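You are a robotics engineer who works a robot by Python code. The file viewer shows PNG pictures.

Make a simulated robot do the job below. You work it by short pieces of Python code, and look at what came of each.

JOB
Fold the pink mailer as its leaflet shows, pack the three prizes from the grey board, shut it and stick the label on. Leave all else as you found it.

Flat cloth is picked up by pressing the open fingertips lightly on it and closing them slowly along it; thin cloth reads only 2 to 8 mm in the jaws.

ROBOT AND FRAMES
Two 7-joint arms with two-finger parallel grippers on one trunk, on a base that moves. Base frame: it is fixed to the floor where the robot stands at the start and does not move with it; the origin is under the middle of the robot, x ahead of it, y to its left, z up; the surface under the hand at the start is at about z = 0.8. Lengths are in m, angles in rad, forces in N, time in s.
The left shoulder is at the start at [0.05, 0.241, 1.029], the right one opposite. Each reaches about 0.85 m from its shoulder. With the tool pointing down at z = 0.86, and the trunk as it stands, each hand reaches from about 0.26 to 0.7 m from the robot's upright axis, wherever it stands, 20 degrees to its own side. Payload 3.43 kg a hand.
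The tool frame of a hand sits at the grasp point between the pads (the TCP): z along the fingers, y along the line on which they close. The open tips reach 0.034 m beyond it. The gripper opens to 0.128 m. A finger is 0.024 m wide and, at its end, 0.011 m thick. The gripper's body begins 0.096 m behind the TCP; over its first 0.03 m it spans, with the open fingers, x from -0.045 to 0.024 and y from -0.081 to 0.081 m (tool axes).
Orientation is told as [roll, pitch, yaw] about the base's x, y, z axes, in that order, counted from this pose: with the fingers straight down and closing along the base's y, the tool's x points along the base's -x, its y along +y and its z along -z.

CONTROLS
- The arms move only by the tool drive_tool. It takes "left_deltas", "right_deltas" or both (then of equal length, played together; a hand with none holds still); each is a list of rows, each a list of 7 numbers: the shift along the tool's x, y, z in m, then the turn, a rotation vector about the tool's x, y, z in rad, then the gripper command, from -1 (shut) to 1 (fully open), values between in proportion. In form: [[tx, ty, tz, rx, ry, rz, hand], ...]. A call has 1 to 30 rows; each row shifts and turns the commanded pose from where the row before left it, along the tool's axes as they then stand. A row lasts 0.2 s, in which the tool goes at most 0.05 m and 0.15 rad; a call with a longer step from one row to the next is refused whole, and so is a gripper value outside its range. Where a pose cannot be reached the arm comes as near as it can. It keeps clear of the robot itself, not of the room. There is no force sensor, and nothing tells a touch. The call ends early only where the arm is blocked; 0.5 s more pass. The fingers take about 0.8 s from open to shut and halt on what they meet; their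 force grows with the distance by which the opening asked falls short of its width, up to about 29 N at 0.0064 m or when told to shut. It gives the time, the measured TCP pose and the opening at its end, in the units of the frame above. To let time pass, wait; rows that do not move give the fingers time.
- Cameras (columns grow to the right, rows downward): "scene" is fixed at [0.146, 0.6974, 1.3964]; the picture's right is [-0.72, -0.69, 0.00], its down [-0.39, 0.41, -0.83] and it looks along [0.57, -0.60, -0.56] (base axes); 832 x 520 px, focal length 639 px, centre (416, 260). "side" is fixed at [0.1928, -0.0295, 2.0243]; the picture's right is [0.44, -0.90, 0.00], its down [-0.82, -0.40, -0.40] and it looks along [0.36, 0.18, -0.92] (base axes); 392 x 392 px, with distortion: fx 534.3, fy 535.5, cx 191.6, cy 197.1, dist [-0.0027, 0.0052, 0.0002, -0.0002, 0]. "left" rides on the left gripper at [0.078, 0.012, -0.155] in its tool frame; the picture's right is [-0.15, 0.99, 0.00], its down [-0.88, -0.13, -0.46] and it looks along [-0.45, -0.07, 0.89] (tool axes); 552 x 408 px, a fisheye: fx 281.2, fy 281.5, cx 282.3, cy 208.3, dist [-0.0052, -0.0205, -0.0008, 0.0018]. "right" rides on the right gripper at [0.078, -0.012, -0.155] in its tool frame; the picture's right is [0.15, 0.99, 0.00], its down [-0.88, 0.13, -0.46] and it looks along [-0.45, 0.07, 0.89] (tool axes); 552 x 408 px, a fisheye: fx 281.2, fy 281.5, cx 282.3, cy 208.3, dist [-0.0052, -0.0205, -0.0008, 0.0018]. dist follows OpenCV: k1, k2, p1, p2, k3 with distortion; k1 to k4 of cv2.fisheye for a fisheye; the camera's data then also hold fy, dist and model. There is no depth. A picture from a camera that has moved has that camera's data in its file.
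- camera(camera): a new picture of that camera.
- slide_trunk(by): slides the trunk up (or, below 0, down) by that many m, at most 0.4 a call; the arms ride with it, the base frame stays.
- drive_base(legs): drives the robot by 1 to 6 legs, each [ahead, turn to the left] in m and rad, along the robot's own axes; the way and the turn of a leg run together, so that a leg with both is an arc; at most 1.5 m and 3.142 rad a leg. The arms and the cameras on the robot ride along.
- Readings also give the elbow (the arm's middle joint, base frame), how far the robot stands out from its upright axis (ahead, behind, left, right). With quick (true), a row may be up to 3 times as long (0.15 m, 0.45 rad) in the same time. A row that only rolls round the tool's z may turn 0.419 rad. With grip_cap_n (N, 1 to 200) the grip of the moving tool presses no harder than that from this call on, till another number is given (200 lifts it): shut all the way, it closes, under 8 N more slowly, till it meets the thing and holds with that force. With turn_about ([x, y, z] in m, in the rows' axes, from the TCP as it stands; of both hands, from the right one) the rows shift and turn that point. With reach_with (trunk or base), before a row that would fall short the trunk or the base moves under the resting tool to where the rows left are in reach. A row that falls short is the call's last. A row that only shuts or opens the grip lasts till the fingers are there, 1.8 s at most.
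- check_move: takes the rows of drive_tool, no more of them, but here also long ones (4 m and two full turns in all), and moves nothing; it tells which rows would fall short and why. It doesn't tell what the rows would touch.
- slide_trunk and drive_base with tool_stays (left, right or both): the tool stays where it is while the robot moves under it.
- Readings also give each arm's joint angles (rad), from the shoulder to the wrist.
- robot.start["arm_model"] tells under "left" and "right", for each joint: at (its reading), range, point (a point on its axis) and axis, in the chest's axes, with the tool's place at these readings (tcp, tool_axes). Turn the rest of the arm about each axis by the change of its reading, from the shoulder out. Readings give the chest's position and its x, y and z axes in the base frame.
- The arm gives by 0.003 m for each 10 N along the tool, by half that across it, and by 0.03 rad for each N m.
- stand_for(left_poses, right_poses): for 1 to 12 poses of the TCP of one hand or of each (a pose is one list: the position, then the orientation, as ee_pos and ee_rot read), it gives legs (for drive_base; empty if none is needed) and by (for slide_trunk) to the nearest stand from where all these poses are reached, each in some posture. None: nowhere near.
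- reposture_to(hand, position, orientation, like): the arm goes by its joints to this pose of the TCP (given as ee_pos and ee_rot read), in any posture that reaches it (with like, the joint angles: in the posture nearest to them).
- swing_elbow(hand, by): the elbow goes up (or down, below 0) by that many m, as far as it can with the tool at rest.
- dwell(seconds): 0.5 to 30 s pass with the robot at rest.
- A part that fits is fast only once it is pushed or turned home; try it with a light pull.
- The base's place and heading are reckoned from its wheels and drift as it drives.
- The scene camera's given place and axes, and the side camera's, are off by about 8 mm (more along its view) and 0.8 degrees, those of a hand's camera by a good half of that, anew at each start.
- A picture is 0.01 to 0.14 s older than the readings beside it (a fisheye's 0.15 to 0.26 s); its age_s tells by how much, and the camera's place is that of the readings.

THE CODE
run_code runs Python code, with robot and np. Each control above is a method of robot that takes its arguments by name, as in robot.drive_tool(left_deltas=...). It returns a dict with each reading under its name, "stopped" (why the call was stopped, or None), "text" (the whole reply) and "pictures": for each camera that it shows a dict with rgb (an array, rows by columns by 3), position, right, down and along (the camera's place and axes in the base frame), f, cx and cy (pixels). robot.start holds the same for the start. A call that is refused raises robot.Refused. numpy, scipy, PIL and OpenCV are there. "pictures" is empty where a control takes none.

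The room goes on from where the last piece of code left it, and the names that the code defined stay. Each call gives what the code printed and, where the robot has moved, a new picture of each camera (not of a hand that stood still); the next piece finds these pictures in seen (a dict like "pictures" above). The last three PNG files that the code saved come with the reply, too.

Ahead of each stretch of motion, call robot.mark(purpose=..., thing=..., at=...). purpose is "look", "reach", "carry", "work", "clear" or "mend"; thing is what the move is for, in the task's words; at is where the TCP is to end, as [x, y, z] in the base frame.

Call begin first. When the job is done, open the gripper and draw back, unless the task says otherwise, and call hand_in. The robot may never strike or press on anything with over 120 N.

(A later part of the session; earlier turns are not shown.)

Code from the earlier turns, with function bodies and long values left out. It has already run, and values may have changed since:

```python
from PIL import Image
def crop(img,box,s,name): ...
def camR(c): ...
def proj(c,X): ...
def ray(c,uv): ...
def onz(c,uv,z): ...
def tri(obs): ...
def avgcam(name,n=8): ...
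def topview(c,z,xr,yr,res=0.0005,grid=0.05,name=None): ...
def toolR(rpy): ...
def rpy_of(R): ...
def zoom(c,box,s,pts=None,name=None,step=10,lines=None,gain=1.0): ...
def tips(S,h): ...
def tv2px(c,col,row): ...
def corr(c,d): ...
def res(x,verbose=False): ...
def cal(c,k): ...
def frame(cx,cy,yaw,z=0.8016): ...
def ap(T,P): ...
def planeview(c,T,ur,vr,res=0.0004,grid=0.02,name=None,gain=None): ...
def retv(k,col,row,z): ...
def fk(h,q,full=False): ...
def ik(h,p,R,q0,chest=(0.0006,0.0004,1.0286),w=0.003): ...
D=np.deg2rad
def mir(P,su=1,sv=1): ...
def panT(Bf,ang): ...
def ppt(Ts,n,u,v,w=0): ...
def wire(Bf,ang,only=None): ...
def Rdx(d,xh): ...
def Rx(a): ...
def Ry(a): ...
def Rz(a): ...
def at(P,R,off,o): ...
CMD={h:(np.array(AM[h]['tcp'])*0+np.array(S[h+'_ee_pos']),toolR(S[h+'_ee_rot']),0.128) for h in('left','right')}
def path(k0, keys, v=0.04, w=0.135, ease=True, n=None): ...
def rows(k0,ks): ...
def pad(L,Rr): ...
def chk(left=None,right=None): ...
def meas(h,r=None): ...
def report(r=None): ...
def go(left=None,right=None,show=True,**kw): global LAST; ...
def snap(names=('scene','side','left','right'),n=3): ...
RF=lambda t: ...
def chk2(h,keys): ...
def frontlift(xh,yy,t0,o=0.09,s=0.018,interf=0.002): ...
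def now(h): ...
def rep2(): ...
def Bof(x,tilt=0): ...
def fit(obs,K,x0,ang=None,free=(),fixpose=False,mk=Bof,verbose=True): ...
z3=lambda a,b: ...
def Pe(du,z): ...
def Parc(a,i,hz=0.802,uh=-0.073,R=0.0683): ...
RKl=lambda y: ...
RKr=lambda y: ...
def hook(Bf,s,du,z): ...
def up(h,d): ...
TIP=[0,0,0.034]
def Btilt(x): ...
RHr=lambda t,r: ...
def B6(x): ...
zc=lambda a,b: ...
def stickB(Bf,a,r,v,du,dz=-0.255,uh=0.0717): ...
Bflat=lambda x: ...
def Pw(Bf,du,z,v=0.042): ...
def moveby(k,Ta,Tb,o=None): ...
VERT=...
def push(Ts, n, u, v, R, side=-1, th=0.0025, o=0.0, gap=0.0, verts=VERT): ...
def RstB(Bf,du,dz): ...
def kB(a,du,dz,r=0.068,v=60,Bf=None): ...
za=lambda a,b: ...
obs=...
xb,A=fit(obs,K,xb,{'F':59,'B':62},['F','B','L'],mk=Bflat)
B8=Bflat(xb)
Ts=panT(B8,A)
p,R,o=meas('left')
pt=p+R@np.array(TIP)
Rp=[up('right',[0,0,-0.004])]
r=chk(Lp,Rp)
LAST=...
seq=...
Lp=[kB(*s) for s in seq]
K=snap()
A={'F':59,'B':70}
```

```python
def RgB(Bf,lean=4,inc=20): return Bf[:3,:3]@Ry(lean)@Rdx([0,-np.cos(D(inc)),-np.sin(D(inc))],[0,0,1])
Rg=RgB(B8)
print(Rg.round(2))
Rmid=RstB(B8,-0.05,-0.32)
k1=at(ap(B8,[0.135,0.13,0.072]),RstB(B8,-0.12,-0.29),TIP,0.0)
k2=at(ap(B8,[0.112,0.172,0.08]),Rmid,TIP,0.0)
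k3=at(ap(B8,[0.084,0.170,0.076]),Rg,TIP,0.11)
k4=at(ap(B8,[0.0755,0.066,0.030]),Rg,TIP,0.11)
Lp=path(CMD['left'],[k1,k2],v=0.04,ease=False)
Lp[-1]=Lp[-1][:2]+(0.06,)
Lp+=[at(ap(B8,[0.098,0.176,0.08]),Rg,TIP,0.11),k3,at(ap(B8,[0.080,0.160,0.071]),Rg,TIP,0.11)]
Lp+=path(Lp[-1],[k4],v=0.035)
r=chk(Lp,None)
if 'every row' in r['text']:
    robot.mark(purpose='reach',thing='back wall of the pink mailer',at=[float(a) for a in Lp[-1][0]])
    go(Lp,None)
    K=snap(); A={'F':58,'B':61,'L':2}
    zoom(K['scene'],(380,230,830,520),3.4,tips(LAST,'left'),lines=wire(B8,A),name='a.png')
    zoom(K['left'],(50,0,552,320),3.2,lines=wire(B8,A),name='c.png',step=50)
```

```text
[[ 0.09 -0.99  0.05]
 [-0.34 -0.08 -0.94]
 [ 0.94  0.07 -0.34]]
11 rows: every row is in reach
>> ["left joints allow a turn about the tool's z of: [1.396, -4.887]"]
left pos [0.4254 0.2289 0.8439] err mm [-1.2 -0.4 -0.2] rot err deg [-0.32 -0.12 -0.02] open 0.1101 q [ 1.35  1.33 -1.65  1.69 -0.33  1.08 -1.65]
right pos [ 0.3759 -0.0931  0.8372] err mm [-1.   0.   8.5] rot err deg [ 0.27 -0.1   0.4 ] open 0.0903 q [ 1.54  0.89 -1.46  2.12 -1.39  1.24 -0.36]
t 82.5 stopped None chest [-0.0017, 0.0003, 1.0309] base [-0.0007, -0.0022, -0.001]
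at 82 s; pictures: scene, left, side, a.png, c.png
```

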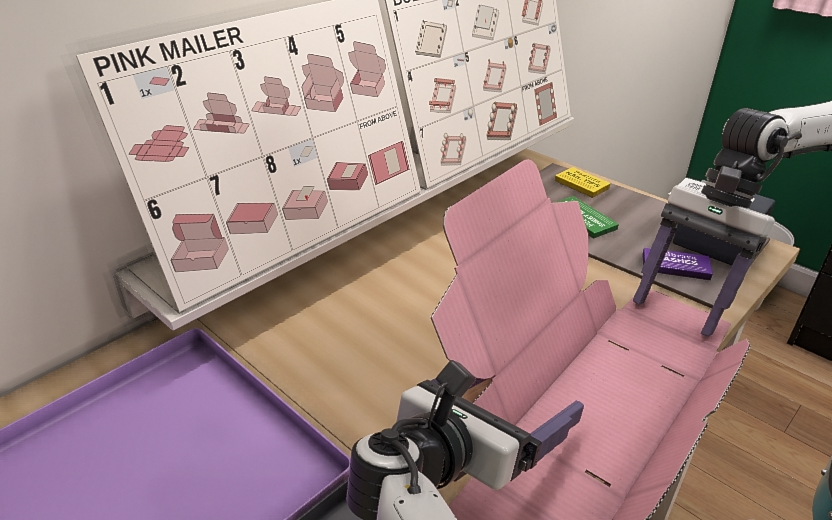

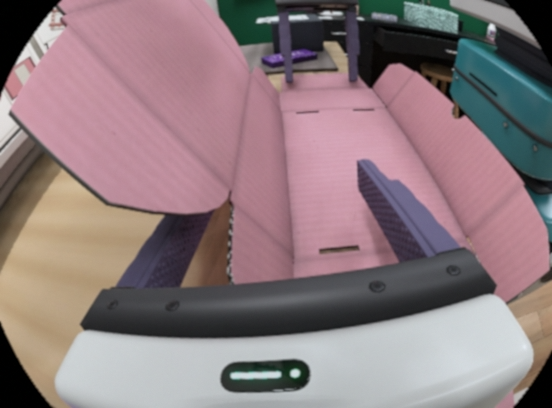

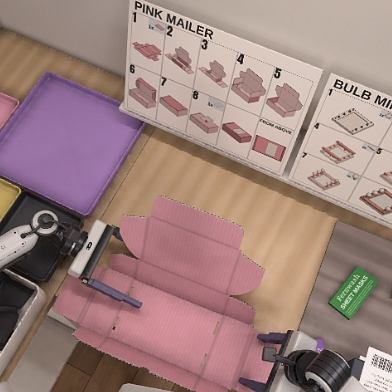

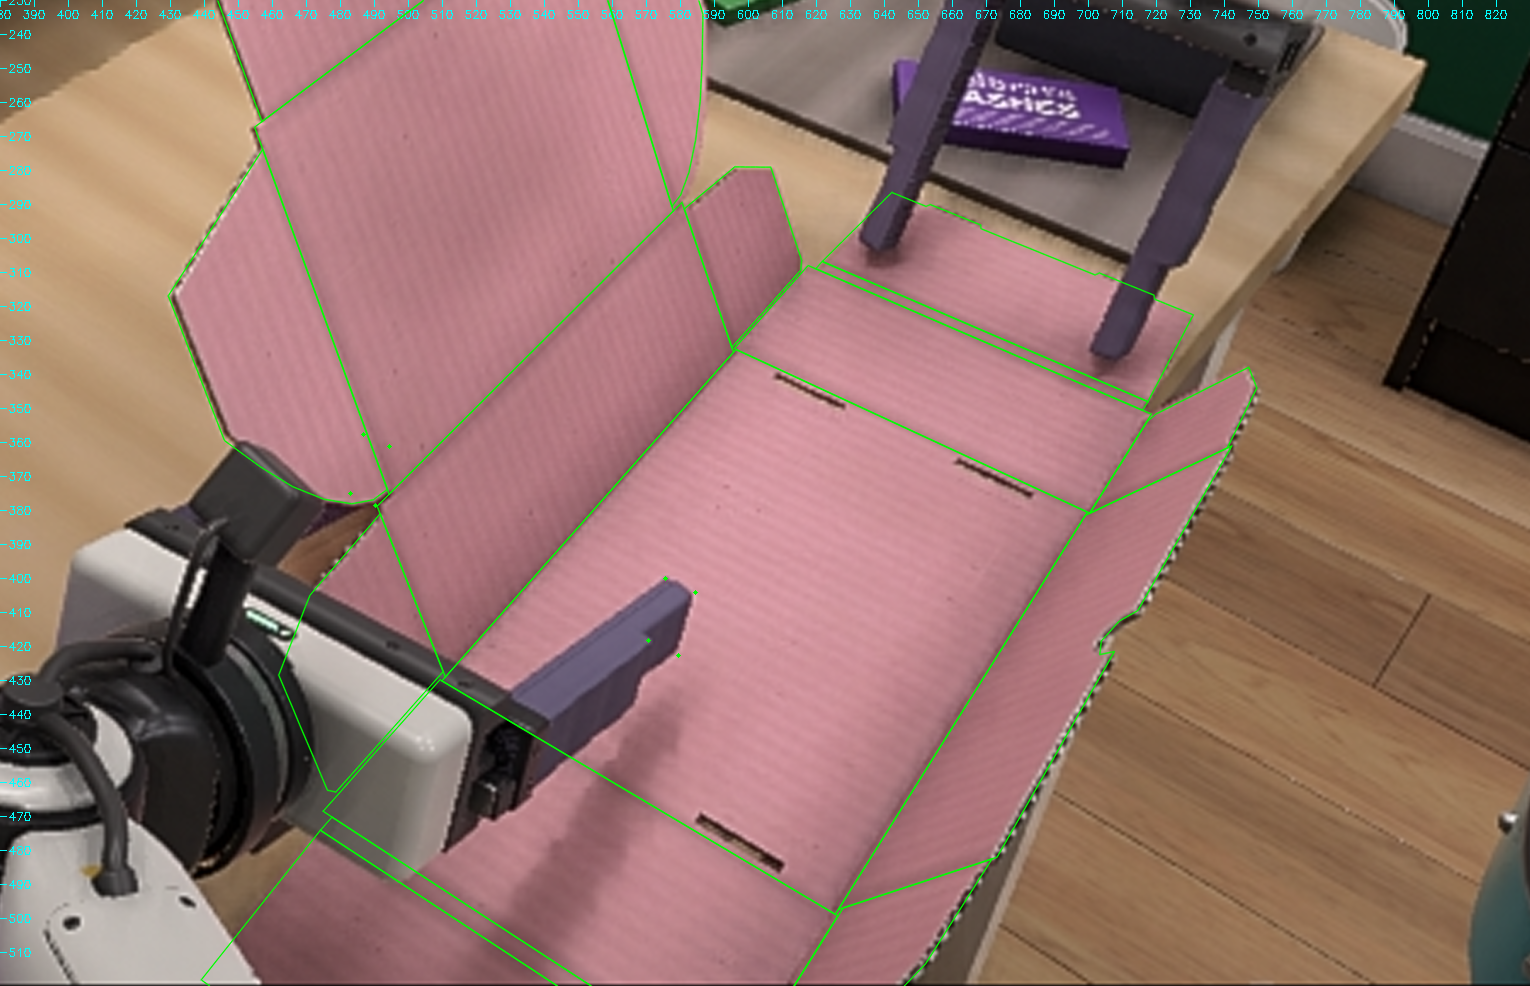

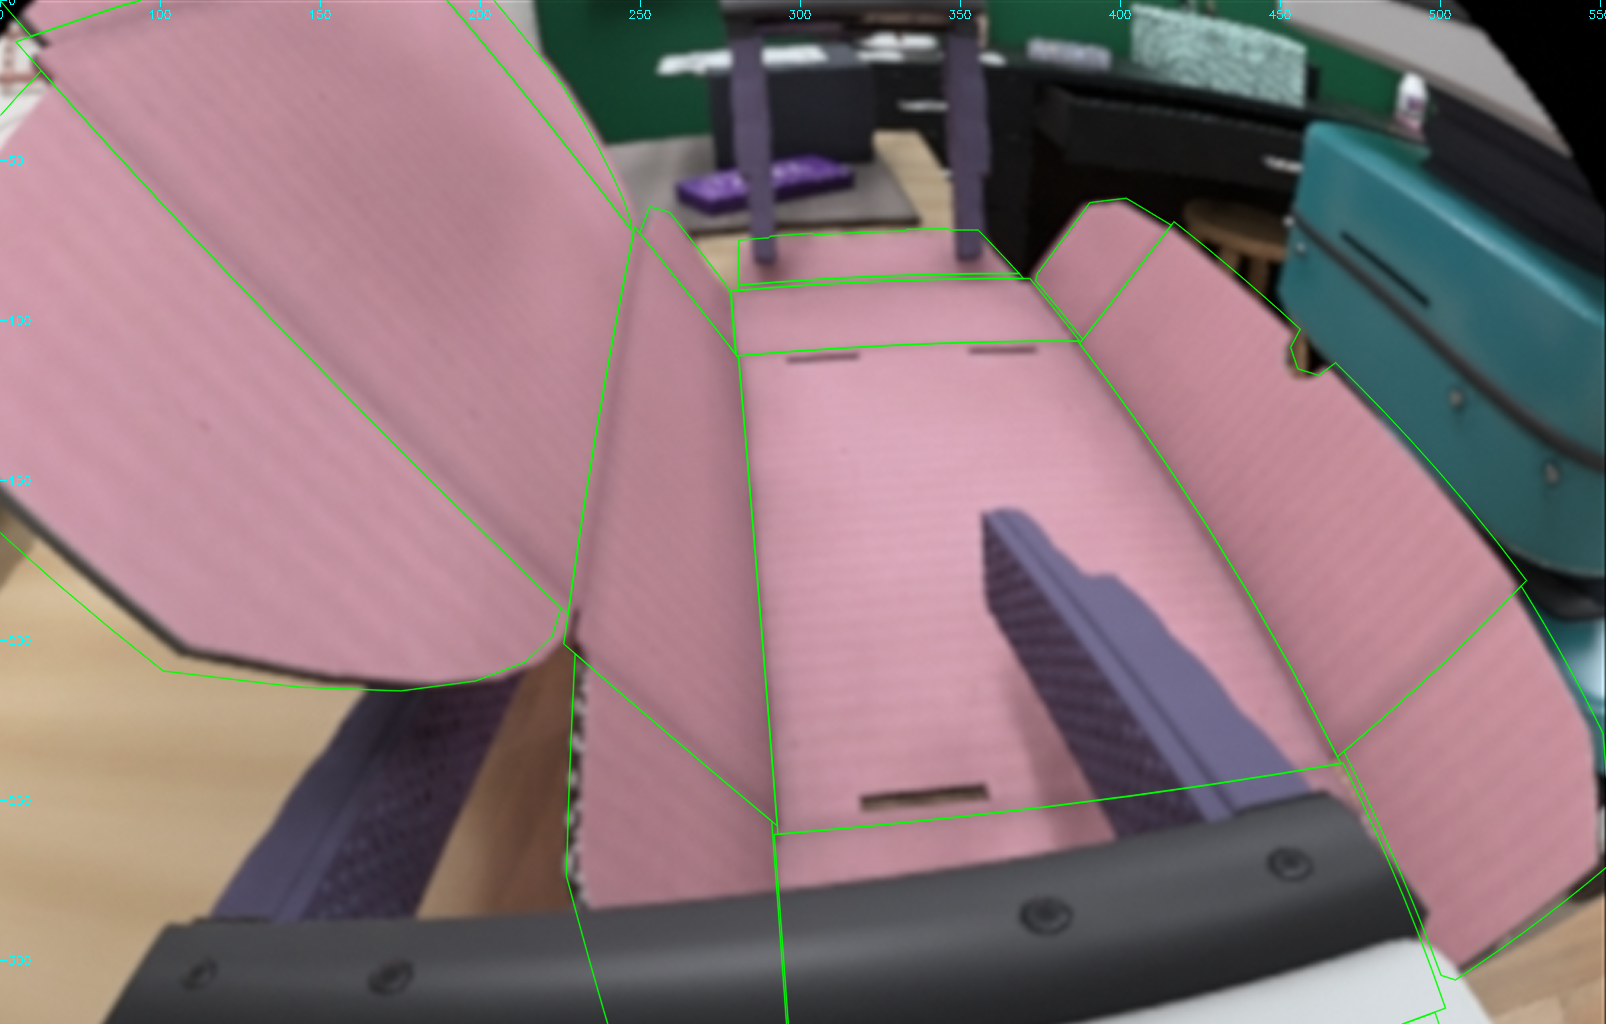

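```python
B9=frame(0.400,0.124,0,0.8025)
kc=CMD['left'][:2]+(0.0,)
Lp=[kc[:2]+(o,) for o in (0.08,0.055,0.03,0.01,0.0,0.0,0.0)]
kl=moveby(kc,B8,B9)
Lp+=[kc]*2+path(kc,[kl],n=5)
Rv=RHr(0,12)
def kF(a,R=Rv,r=0.05,v=-25,Bf=None,gap=0.0):
    return push(panT(B9 if Bf is None else Bf,{'F':a}),'F',-71.7-r*1000,v,R,gap=gap)
kF0=at(ap(B9,[-0.0717-0.036-0.0025-0.011-0.006,-0.025,0.040]),Rv,TIP,0.0)
Rp=[CMD['right']]*6+path(CMD['right'],[up('right',[0,0,0.035]),at([0.335,-0.04,0.89],RHr(0,20),TIP,0.03),at(ap(B9,[-0.127,-0.04,0.075]),Rv,TIP,0.0),kF0])
r=chk(Lp,Rp)
if 'every row' in r['text']:
    robot.mark(purpose='reach',thing='front wall of the pink mailer',at=[float(a) for a in Rp[-1][0]])
    go(Lp,Rp)
    K=snap(); A={'F':58,'B':86,'L':2}
    zoom(K['scene'],(380,130,830,520),3.4,tips(LAST,'left'),lines=wire(B9,A),name='a.png')
    zoom(K['right'],(50,0,552,320),3.2,lines=wire(B9,A),name='c.png',step=50)
```

```text
15 rows: every row is in reach
>> ["left joints allow a turn about the tool's z of: [1.396, -4.887]", "right joints allow a turn about the tool's z of: [3.84, -3.316]"]
left pos [0.4771 0.2226 0.8456] err mm [0.8 0.7 1.5] rot err deg [-0.11  0.29 -0.03] open 0.0026 q [ 1.39  1.12 -1.66  1.41 -0.32  1.24 -1.66]
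right pos [0.2726 0.0908 0.8766] err mm [-0.2 -1.1  0.8] rot err deg [ 0.2  -0.28 -0.3 ] open 0.0004 q [ 1.84  0.09 -1.52  1.98 -1.37  1.33  0.34]
t 87.2 stopped None chest [-0.0003, -0.0012, 1.0316] base [-0.0007, -0.0022, -0.001]
at 87 s; pictures: scene, right, left, side, a.png, c.png
```

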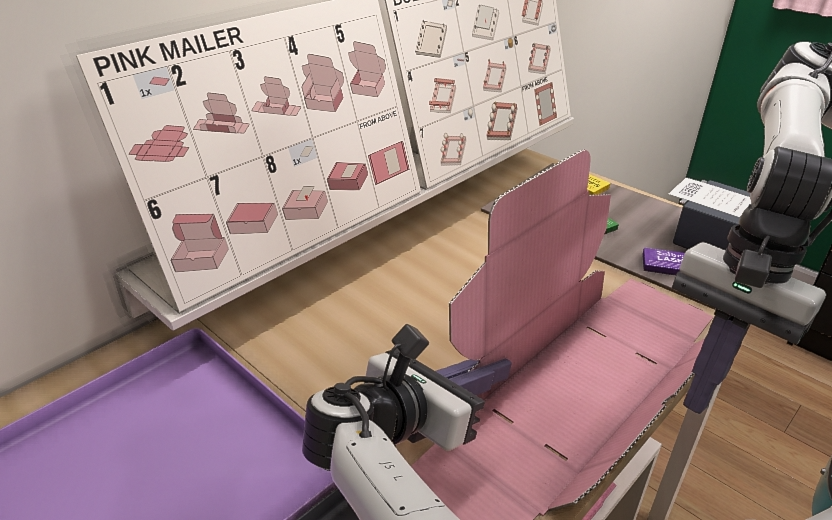

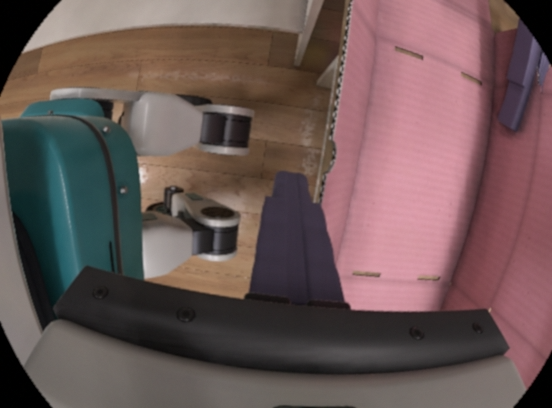

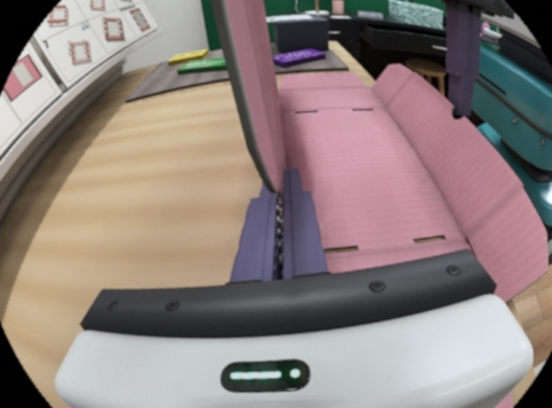

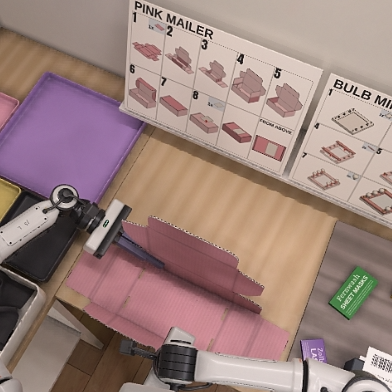

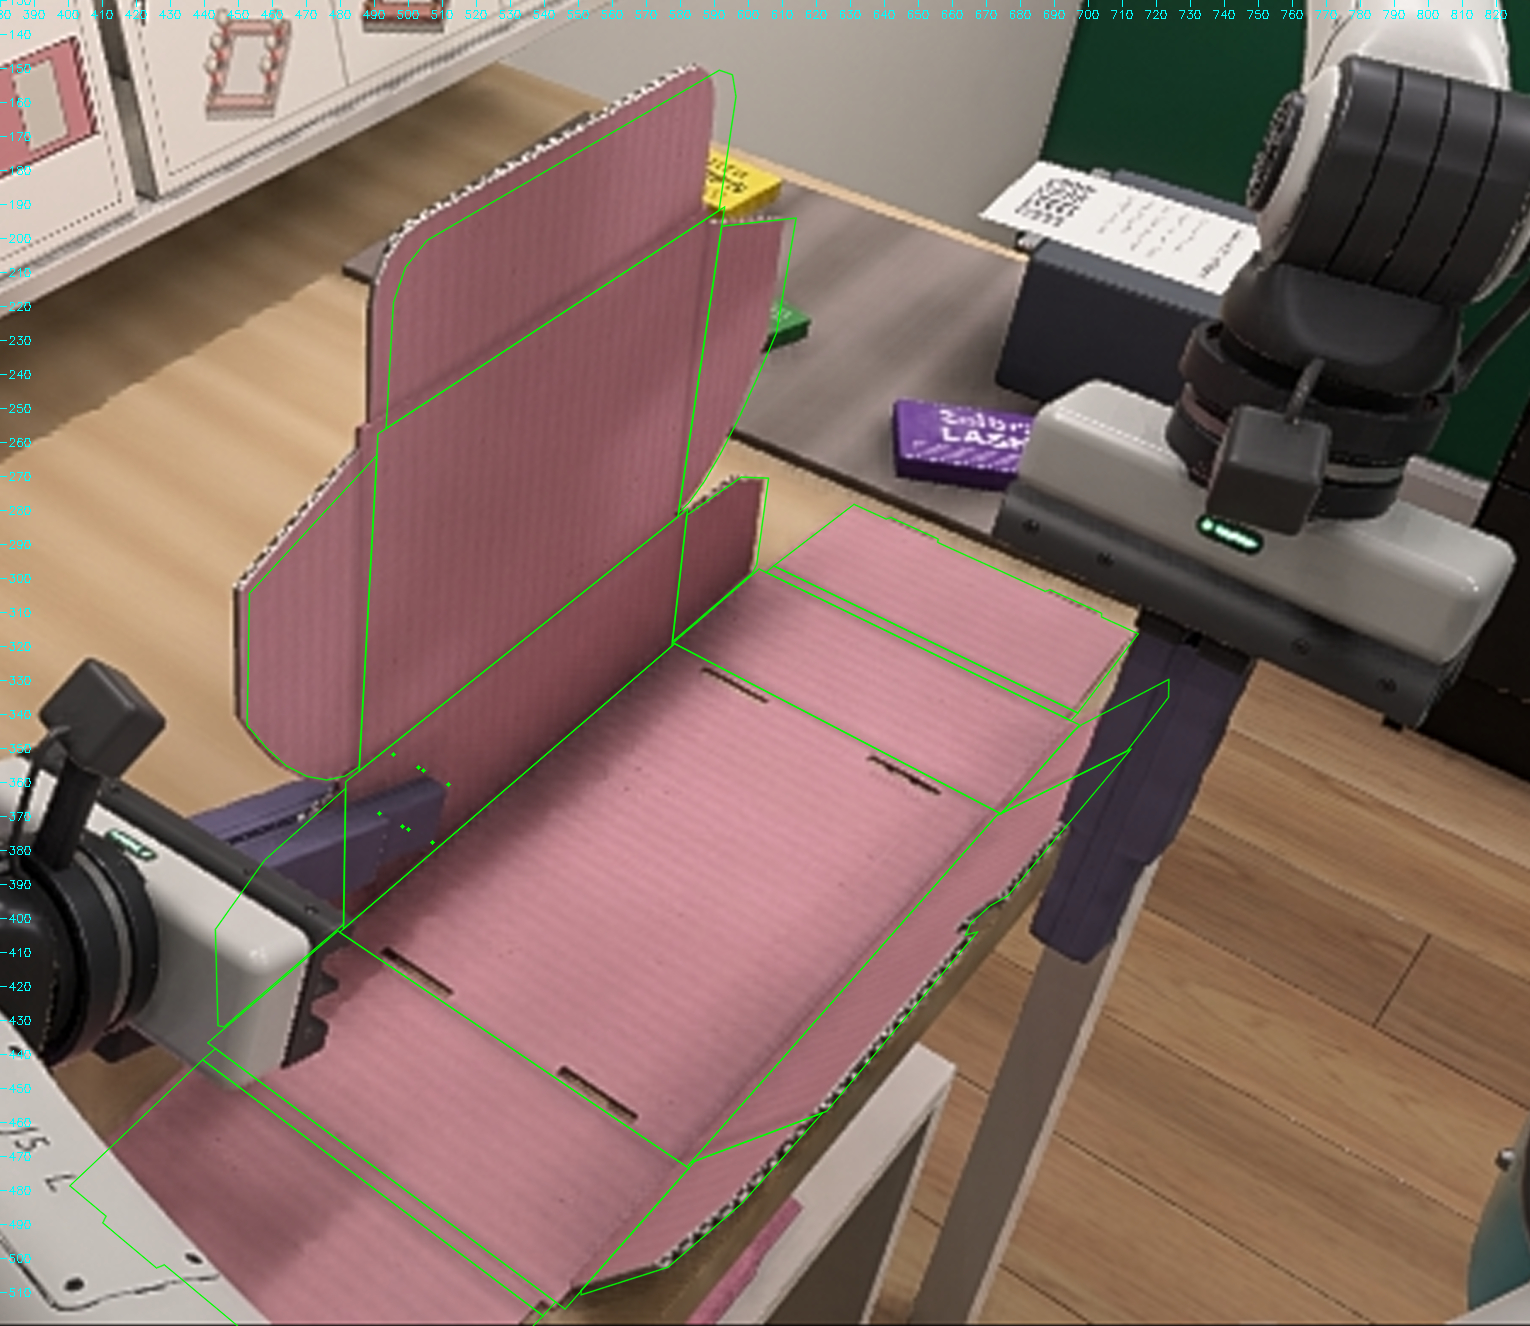

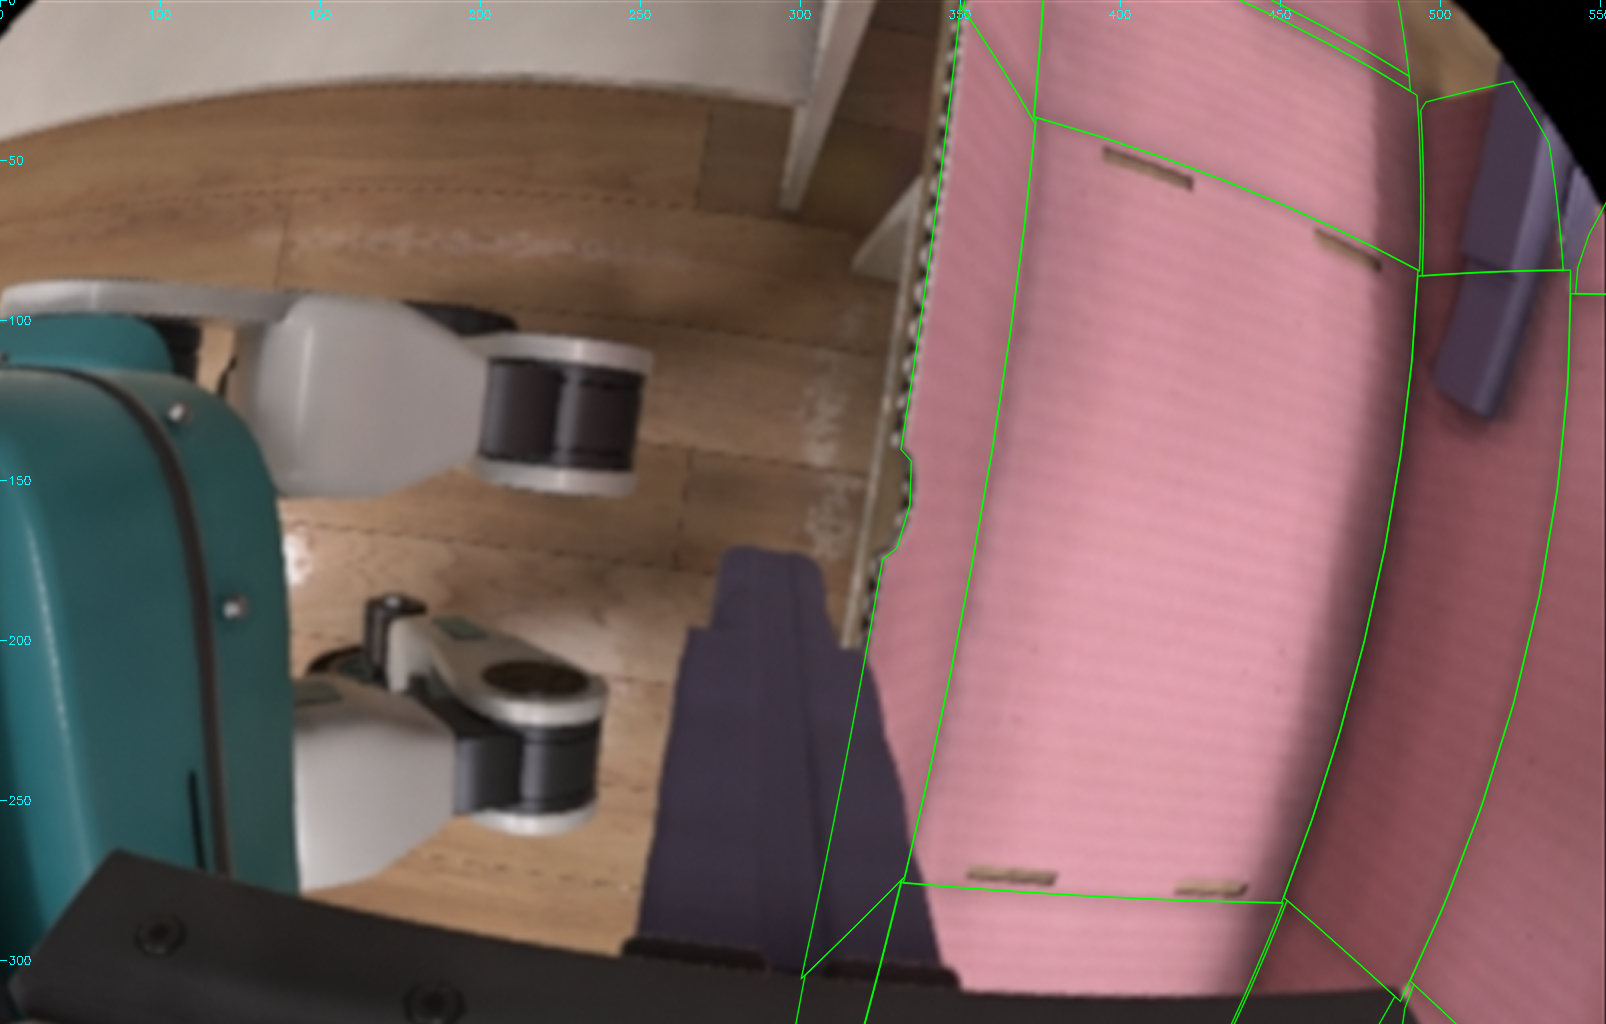

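```python
import inspect
K=snap()
ang0=dict(F=58.5,B=85.5)
a=zoom(K['scene'],(250,80,700,420),2.2,lines=wire(B9,ang0),name='a.png',step=50)
b=zoom(K['side'],(40,100,392,392),2.6,lines=wire(B9,ang0),name='b.png',step=50)
Image.fromarray(np.hstack([K['left']['rgb'],K['right']['rgb']])).save('c.png')
```

```text
at 87 s; pictures: a.png, b.png, c.png
```

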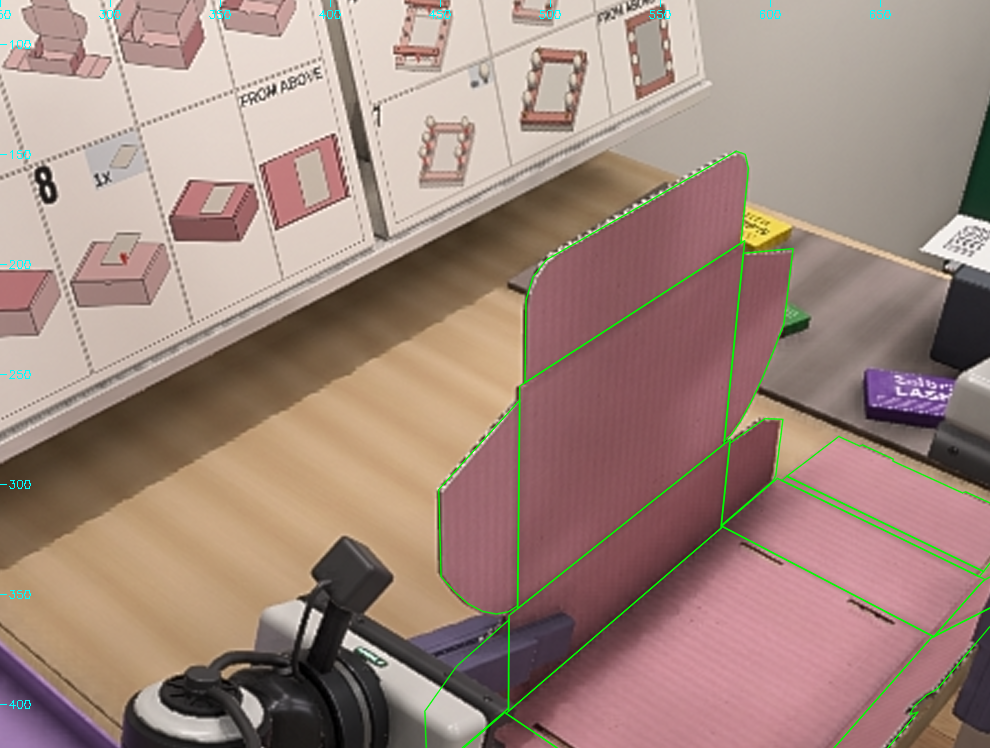

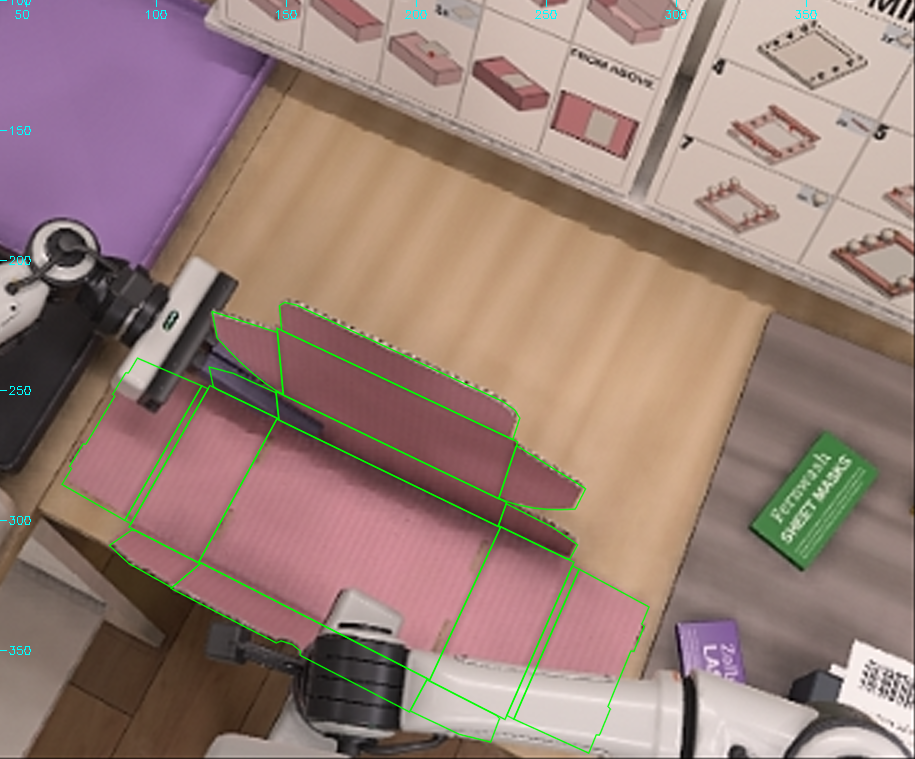

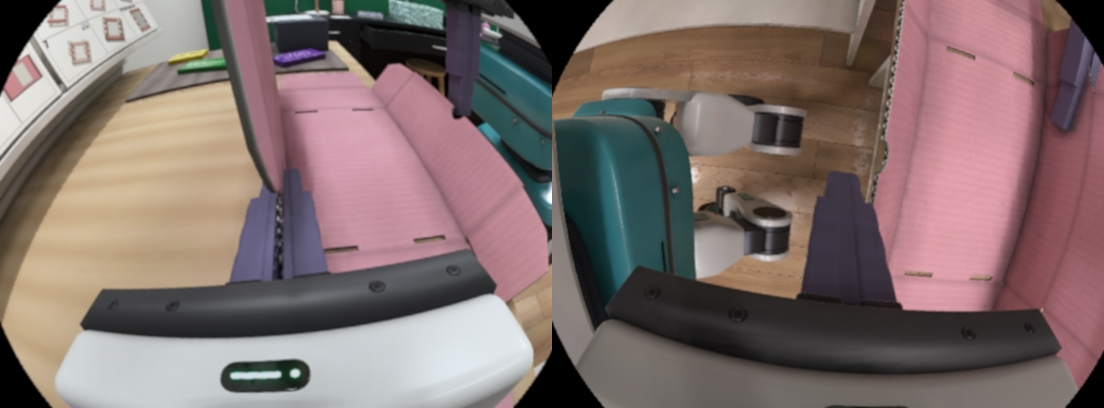

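```python
print(VERT.round(4))
def kFe(a,h=0.018,R=Rv,v=-25,gap=0.0,Bf=None):
    # finger's far face touches F's top edge, h above the tip
    Ts=panT(B9 if Bf is None else Bf,{'F':a}); E=ppt(Ts,'F',-139.7,v,-2.5)
    P=E+R[:,2]*h-np.array([0.0105+gap,0,0])
    return at(P,R,TIP,0.0)
for a in (58,70,80,90): print(a,kFe(a)[0].round(4))
for a in (90,100,110,130,150,166): print(a,kF(a)[0].round(4))
print(CMD['right'][0])
keys=[kFe(58.5),kFe(70),kFe(80),kFe(90)]+[kF(a) for a in (100,110,120,130,140,150,158,166)]
Rp=path(CMD['right'],keys,v=0.014)
chk(None,Rp)
```

```text
[[ 0.012  0.011  0.   ]
 [ 0.012 -0.011  0.   ]
 [-0.012  0.011  0.   ]
 [-0.012 -0.011  0.   ]
 [ 0.012  0.018 -0.04 ]
 [ 0.012 -0.018 -0.04 ]
 [-0.012  0.018 -0.04 ]
 [-0.012 -0.018 -0.04 ]]
58 [0.2796 0.0957 0.8745]
70 [0.2922 0.0957 0.8812]
80 [0.3035 0.0957 0.8847]
90 [0.3153 0.0957 0.8862]
90 [0.3078 0.0919 0.8858]
100 [0.3233 0.0919 0.8874]
110 [0.3325 0.0919 0.8874]
130 [0.3508 0.0919 0.8821]
150 [0.3665 0.0919 0.8696]
166 [0.375  0.0919 0.8552]
[0.2728     0.091931   0.87575702]
10 rows: every row is in reach
at 87 s; pictures: scene, side
```

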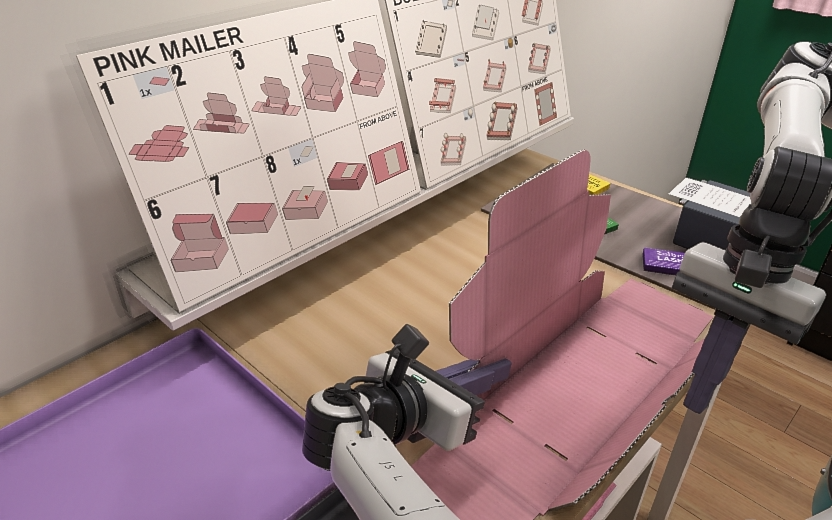

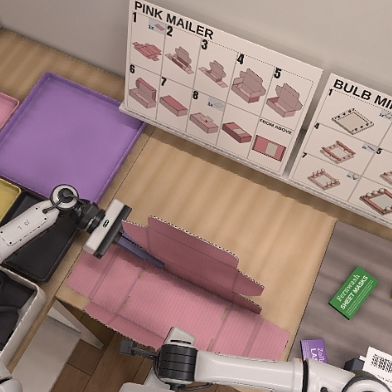

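```python
keys=[kFe(58.5),kFe(70),kFe(80),kFe(90)]+[kF(a) for a in (102,112,122,132,142,150,158,166)]
robot.mark(purpose='work',thing='front wall of the pink mailer',at=kF(166)[0].tolist())
Rp=path(CMD['right'],keys,v=0.011)
go(None,Rp)
K=snap(('scene','side','left'))
ang0=dict(F=166,B=85.5)
a=zoom(K['scene'],(380,200,832,520),2.2,lines=wire(B9,ang0),name='a.png',step=50)
b=zoom(K['left'],(200,0,552,300),2.6,lines=wire(B9,ang0,only=['base','F','eFr','eFl']),name='b.png',step=50)
```

```text
>> ["right joints allow a turn about the tool's z of: [3.665, -2.967]"]
left pos [0.4786 0.2228 0.8453] err mm [2.3 0.9 1.2] rot err deg [-0.13 -0.86  1.54] open 0.0026 q [ 1.38  1.13 -1.66  1.43 -0.32  1.2  -1.67]
right pos [0.3694 0.0914 0.8667] err mm [-5.6 -0.5 11.5] rot err deg [0.03 0.28 0.05] open 0.0004 q [ 1.76  0.11 -1.56  1.69 -1.38  1.37  0.01]
t 89.9 stopped None chest [-0.0014, -0.0004, 1.0321] base [-0.0008, -0.0023, -0.001]
at 93 s; pictures: scene, right, side, a.png, b.png
```

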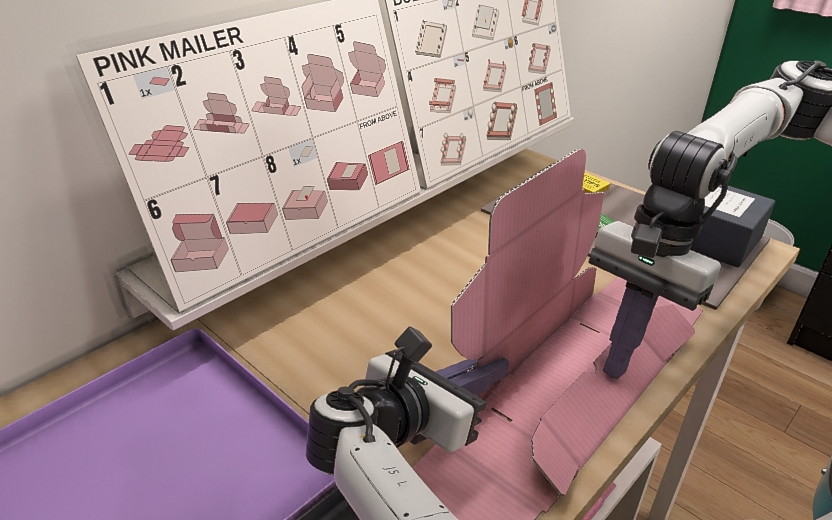

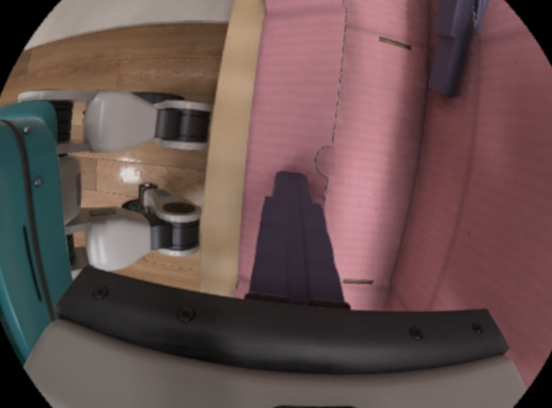

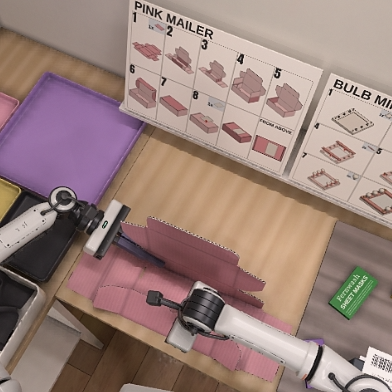

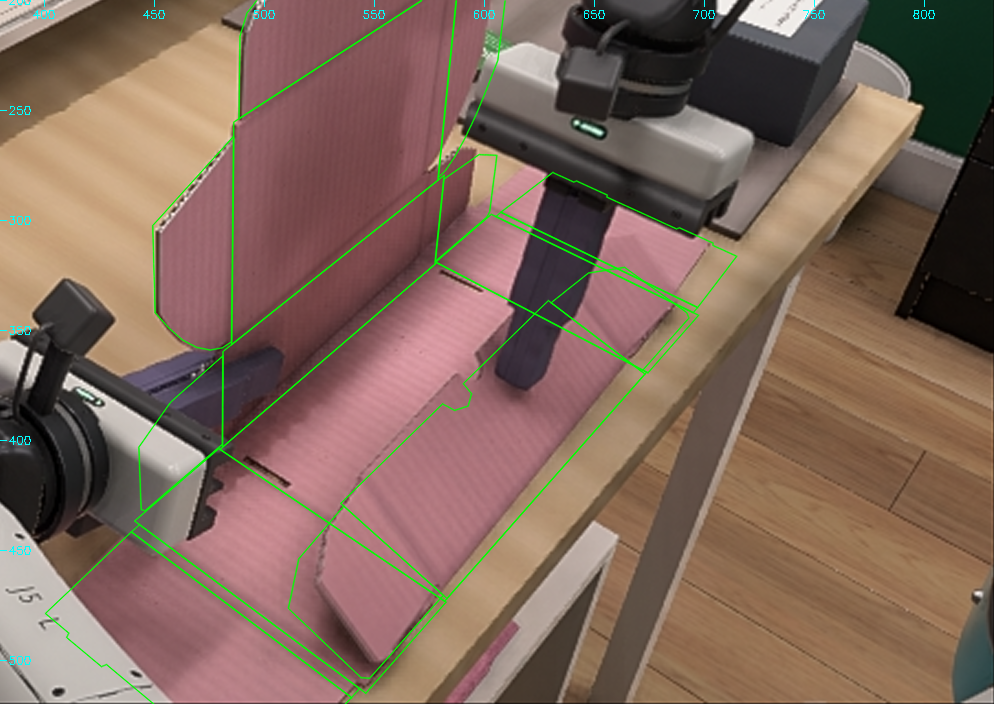

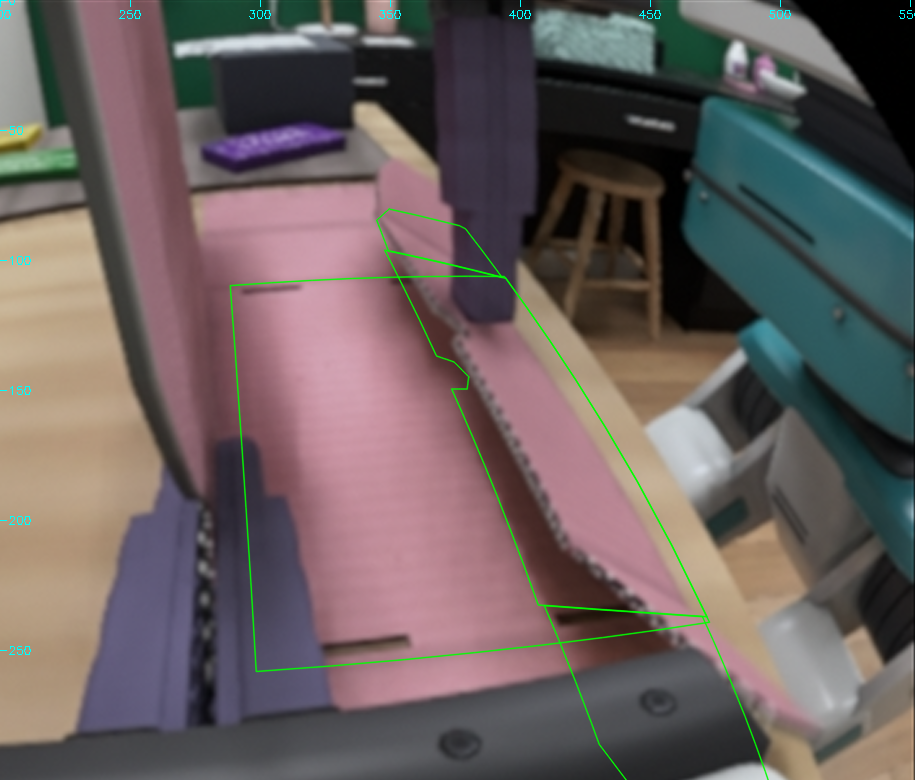

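```python
K=snap()
a=zoom(K['scene'],(470,380,620,520),6,name='a.png',step=10)
b=zoom(K['scene'],(560,250,720,400),6,name='b.png',step=10)
c=zoom(K['right'],(200,0,460,320),3,name='c.png',step=20)
print(tips(LAST,'right').round(4))
```

```text
[[0.3694 0.1102 0.8359]
 [0.3694 0.0868 0.8309]
 [0.3804 0.1102 0.8359]
 [0.3804 0.0868 0.8309]
 [0.369  0.1102 0.8359]
 [0.369  0.0868 0.8309]
 [0.358  0.1102 0.836 ]
 [0.358  0.0867 0.831 ]]
at 94 s; pictures: a.png, b.png, c.png
```

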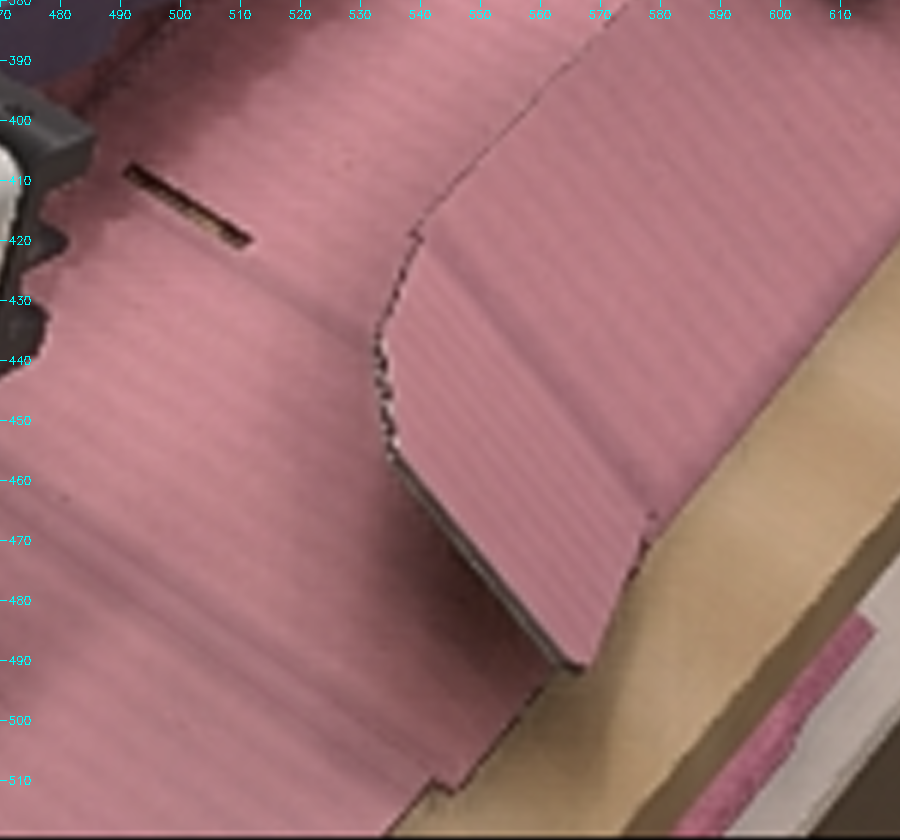

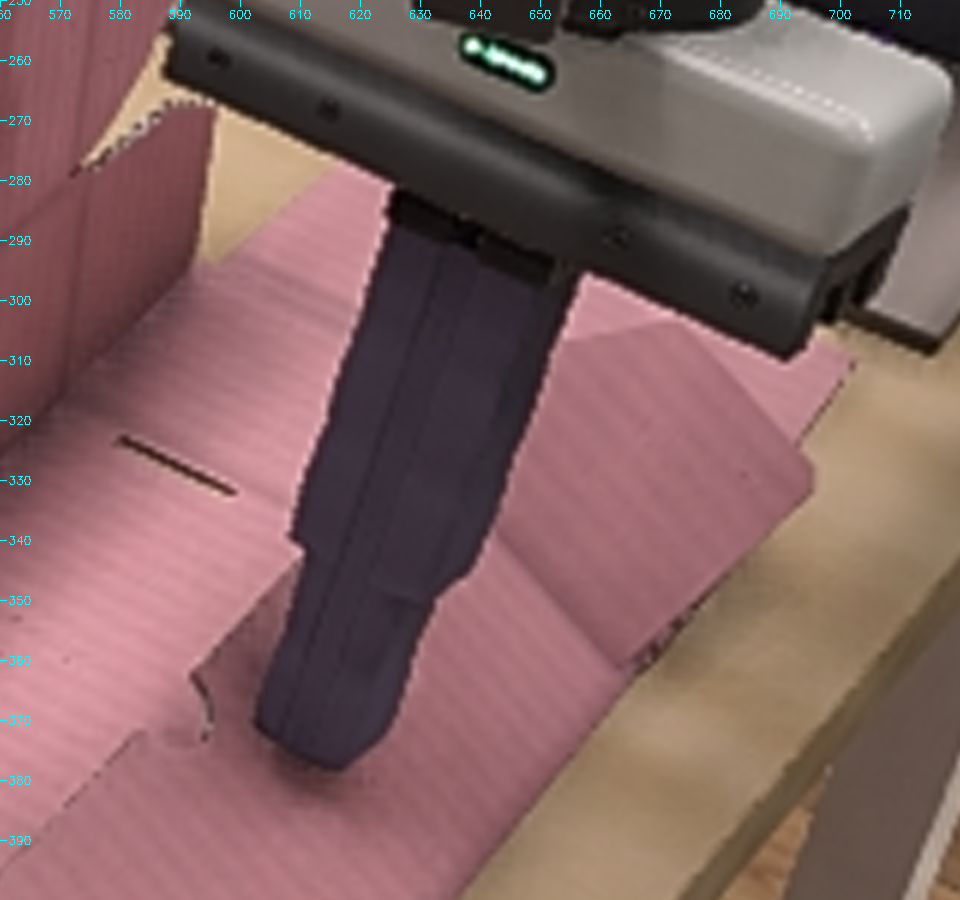

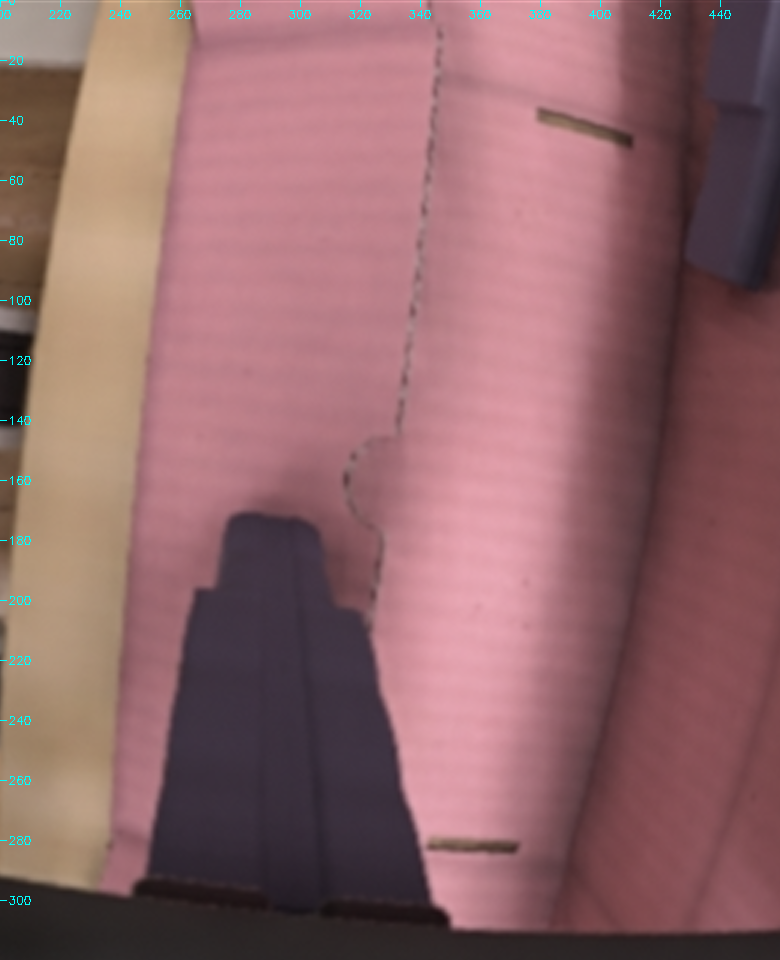

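```python
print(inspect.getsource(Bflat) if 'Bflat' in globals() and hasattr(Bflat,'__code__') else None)
def z6(x0,y0,s): return lambda a,b:(x0+a/s,y0+b/s)
za=z6(470,380,6); zb=z6(560,250,6); zr=z6(200,0,3)
obs=[('scene','base',50,106.2,za(128,168)),('scene','base',25,106.2,za(250,241)),
('scene','base',50,-106.2,zb(120,440)),('scene','base',25,-106.2,zb(236,493)),
('scene','Sl',-72.5,181.5,za(455,792)),('scene','Ir',-66,-254.5,zb(855,365)),
('scene','F',-140,109.3,za(415,228)),('scene','F',-71.7,109.3,za(655,535)),('scene','F',-140,11,zb(140,733)),('scene','F',-140,-11,zb(192,675)),
('scene','eFl',-122,177,za(395,455)),('scene','eFl',-75,176,za(580,668)),
('scene','eFr',-122,-177,zb(675,322)),('scene','eFr',-75,-176,zb(815,480)),
('right','F',-140,11,zr(398,433)),('right','F',-140,-11,zr(381,537)),
('right','base',25,106.2,zr(538,114)),('right','base',50,106.2,zr(633,141)),('right','base',25,-106.2,zr(428,846)),('right','base',50,-106.2,zr(518,846))]
x,a=fit(obs,K,[0.405,0.124,0.03],dict(F=150,eFl=-10,eFr=-10),free=('F','eFl','eFr'),mk=Bflat)
```

```text
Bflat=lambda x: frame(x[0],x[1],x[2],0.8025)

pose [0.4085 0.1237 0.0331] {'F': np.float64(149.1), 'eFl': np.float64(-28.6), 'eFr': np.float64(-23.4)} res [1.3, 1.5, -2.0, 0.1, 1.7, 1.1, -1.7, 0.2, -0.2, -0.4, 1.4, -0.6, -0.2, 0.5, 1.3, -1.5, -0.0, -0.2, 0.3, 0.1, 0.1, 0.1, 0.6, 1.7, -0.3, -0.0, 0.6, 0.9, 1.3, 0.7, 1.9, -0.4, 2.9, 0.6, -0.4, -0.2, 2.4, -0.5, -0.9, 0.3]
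at 94 s; pictures: none, as the robot has not moved
```

```python
Bm=frame(0.403,0.124,0.01,0.8025)
keys=[kF(a,Bf=Bm) for a in (148,138,126,114,102)]+[kFe(90,Bf=Bm),kFe(80,Bf=Bm),kFe(70,Bf=Bm,v=-35),kFe(62,Bf=Bm,v=-60,gap=0.004)]
robot.mark(purpose='clear',thing='front wall of the pink mailer',at=keys[-1][0].tolist())
Rp=path(CMD['right'],keys,v=0.014)
go(None,Rp)
K=snap()
ang0=dict(F=75,B=85.5)
a=zoom(K['scene'],(380,200,832,520),2.2,lines=wire(B9,ang0),name='a.png',step=50)
b=zoom(K['left'],(200,0,552,300),2.6,lines=wire(B9,ang0,only=['base','F','eFr','eFl']),name='b.png',step=50)
```

```text
>> ["right joints allow a turn about the tool's z of: [4.014, -3.316]"]
left pos [0.477  0.2222 0.8447] err mm [0.7 0.3 0.6] rot err deg [-0.2  -0.15  0.07] open 0.0026 q [ 1.39  1.12 -1.66  1.42 -0.32  1.23 -1.66]
right pos [0.2822 0.06   0.8766] err mm [-1.1  0.4 -0.4] rot err deg [-0.03 -0.06 -0.02] open 0.0004 q [ 1.83  0.2  -1.52  2.05 -1.36  1.34  0.29]
t 96.6 stopped None chest [0.0011, -0.0001, 1.0293] base [-0.0007, -0.0022, -0.001]
at 97 s; pictures: scene, right, side, a.png, b.png
```

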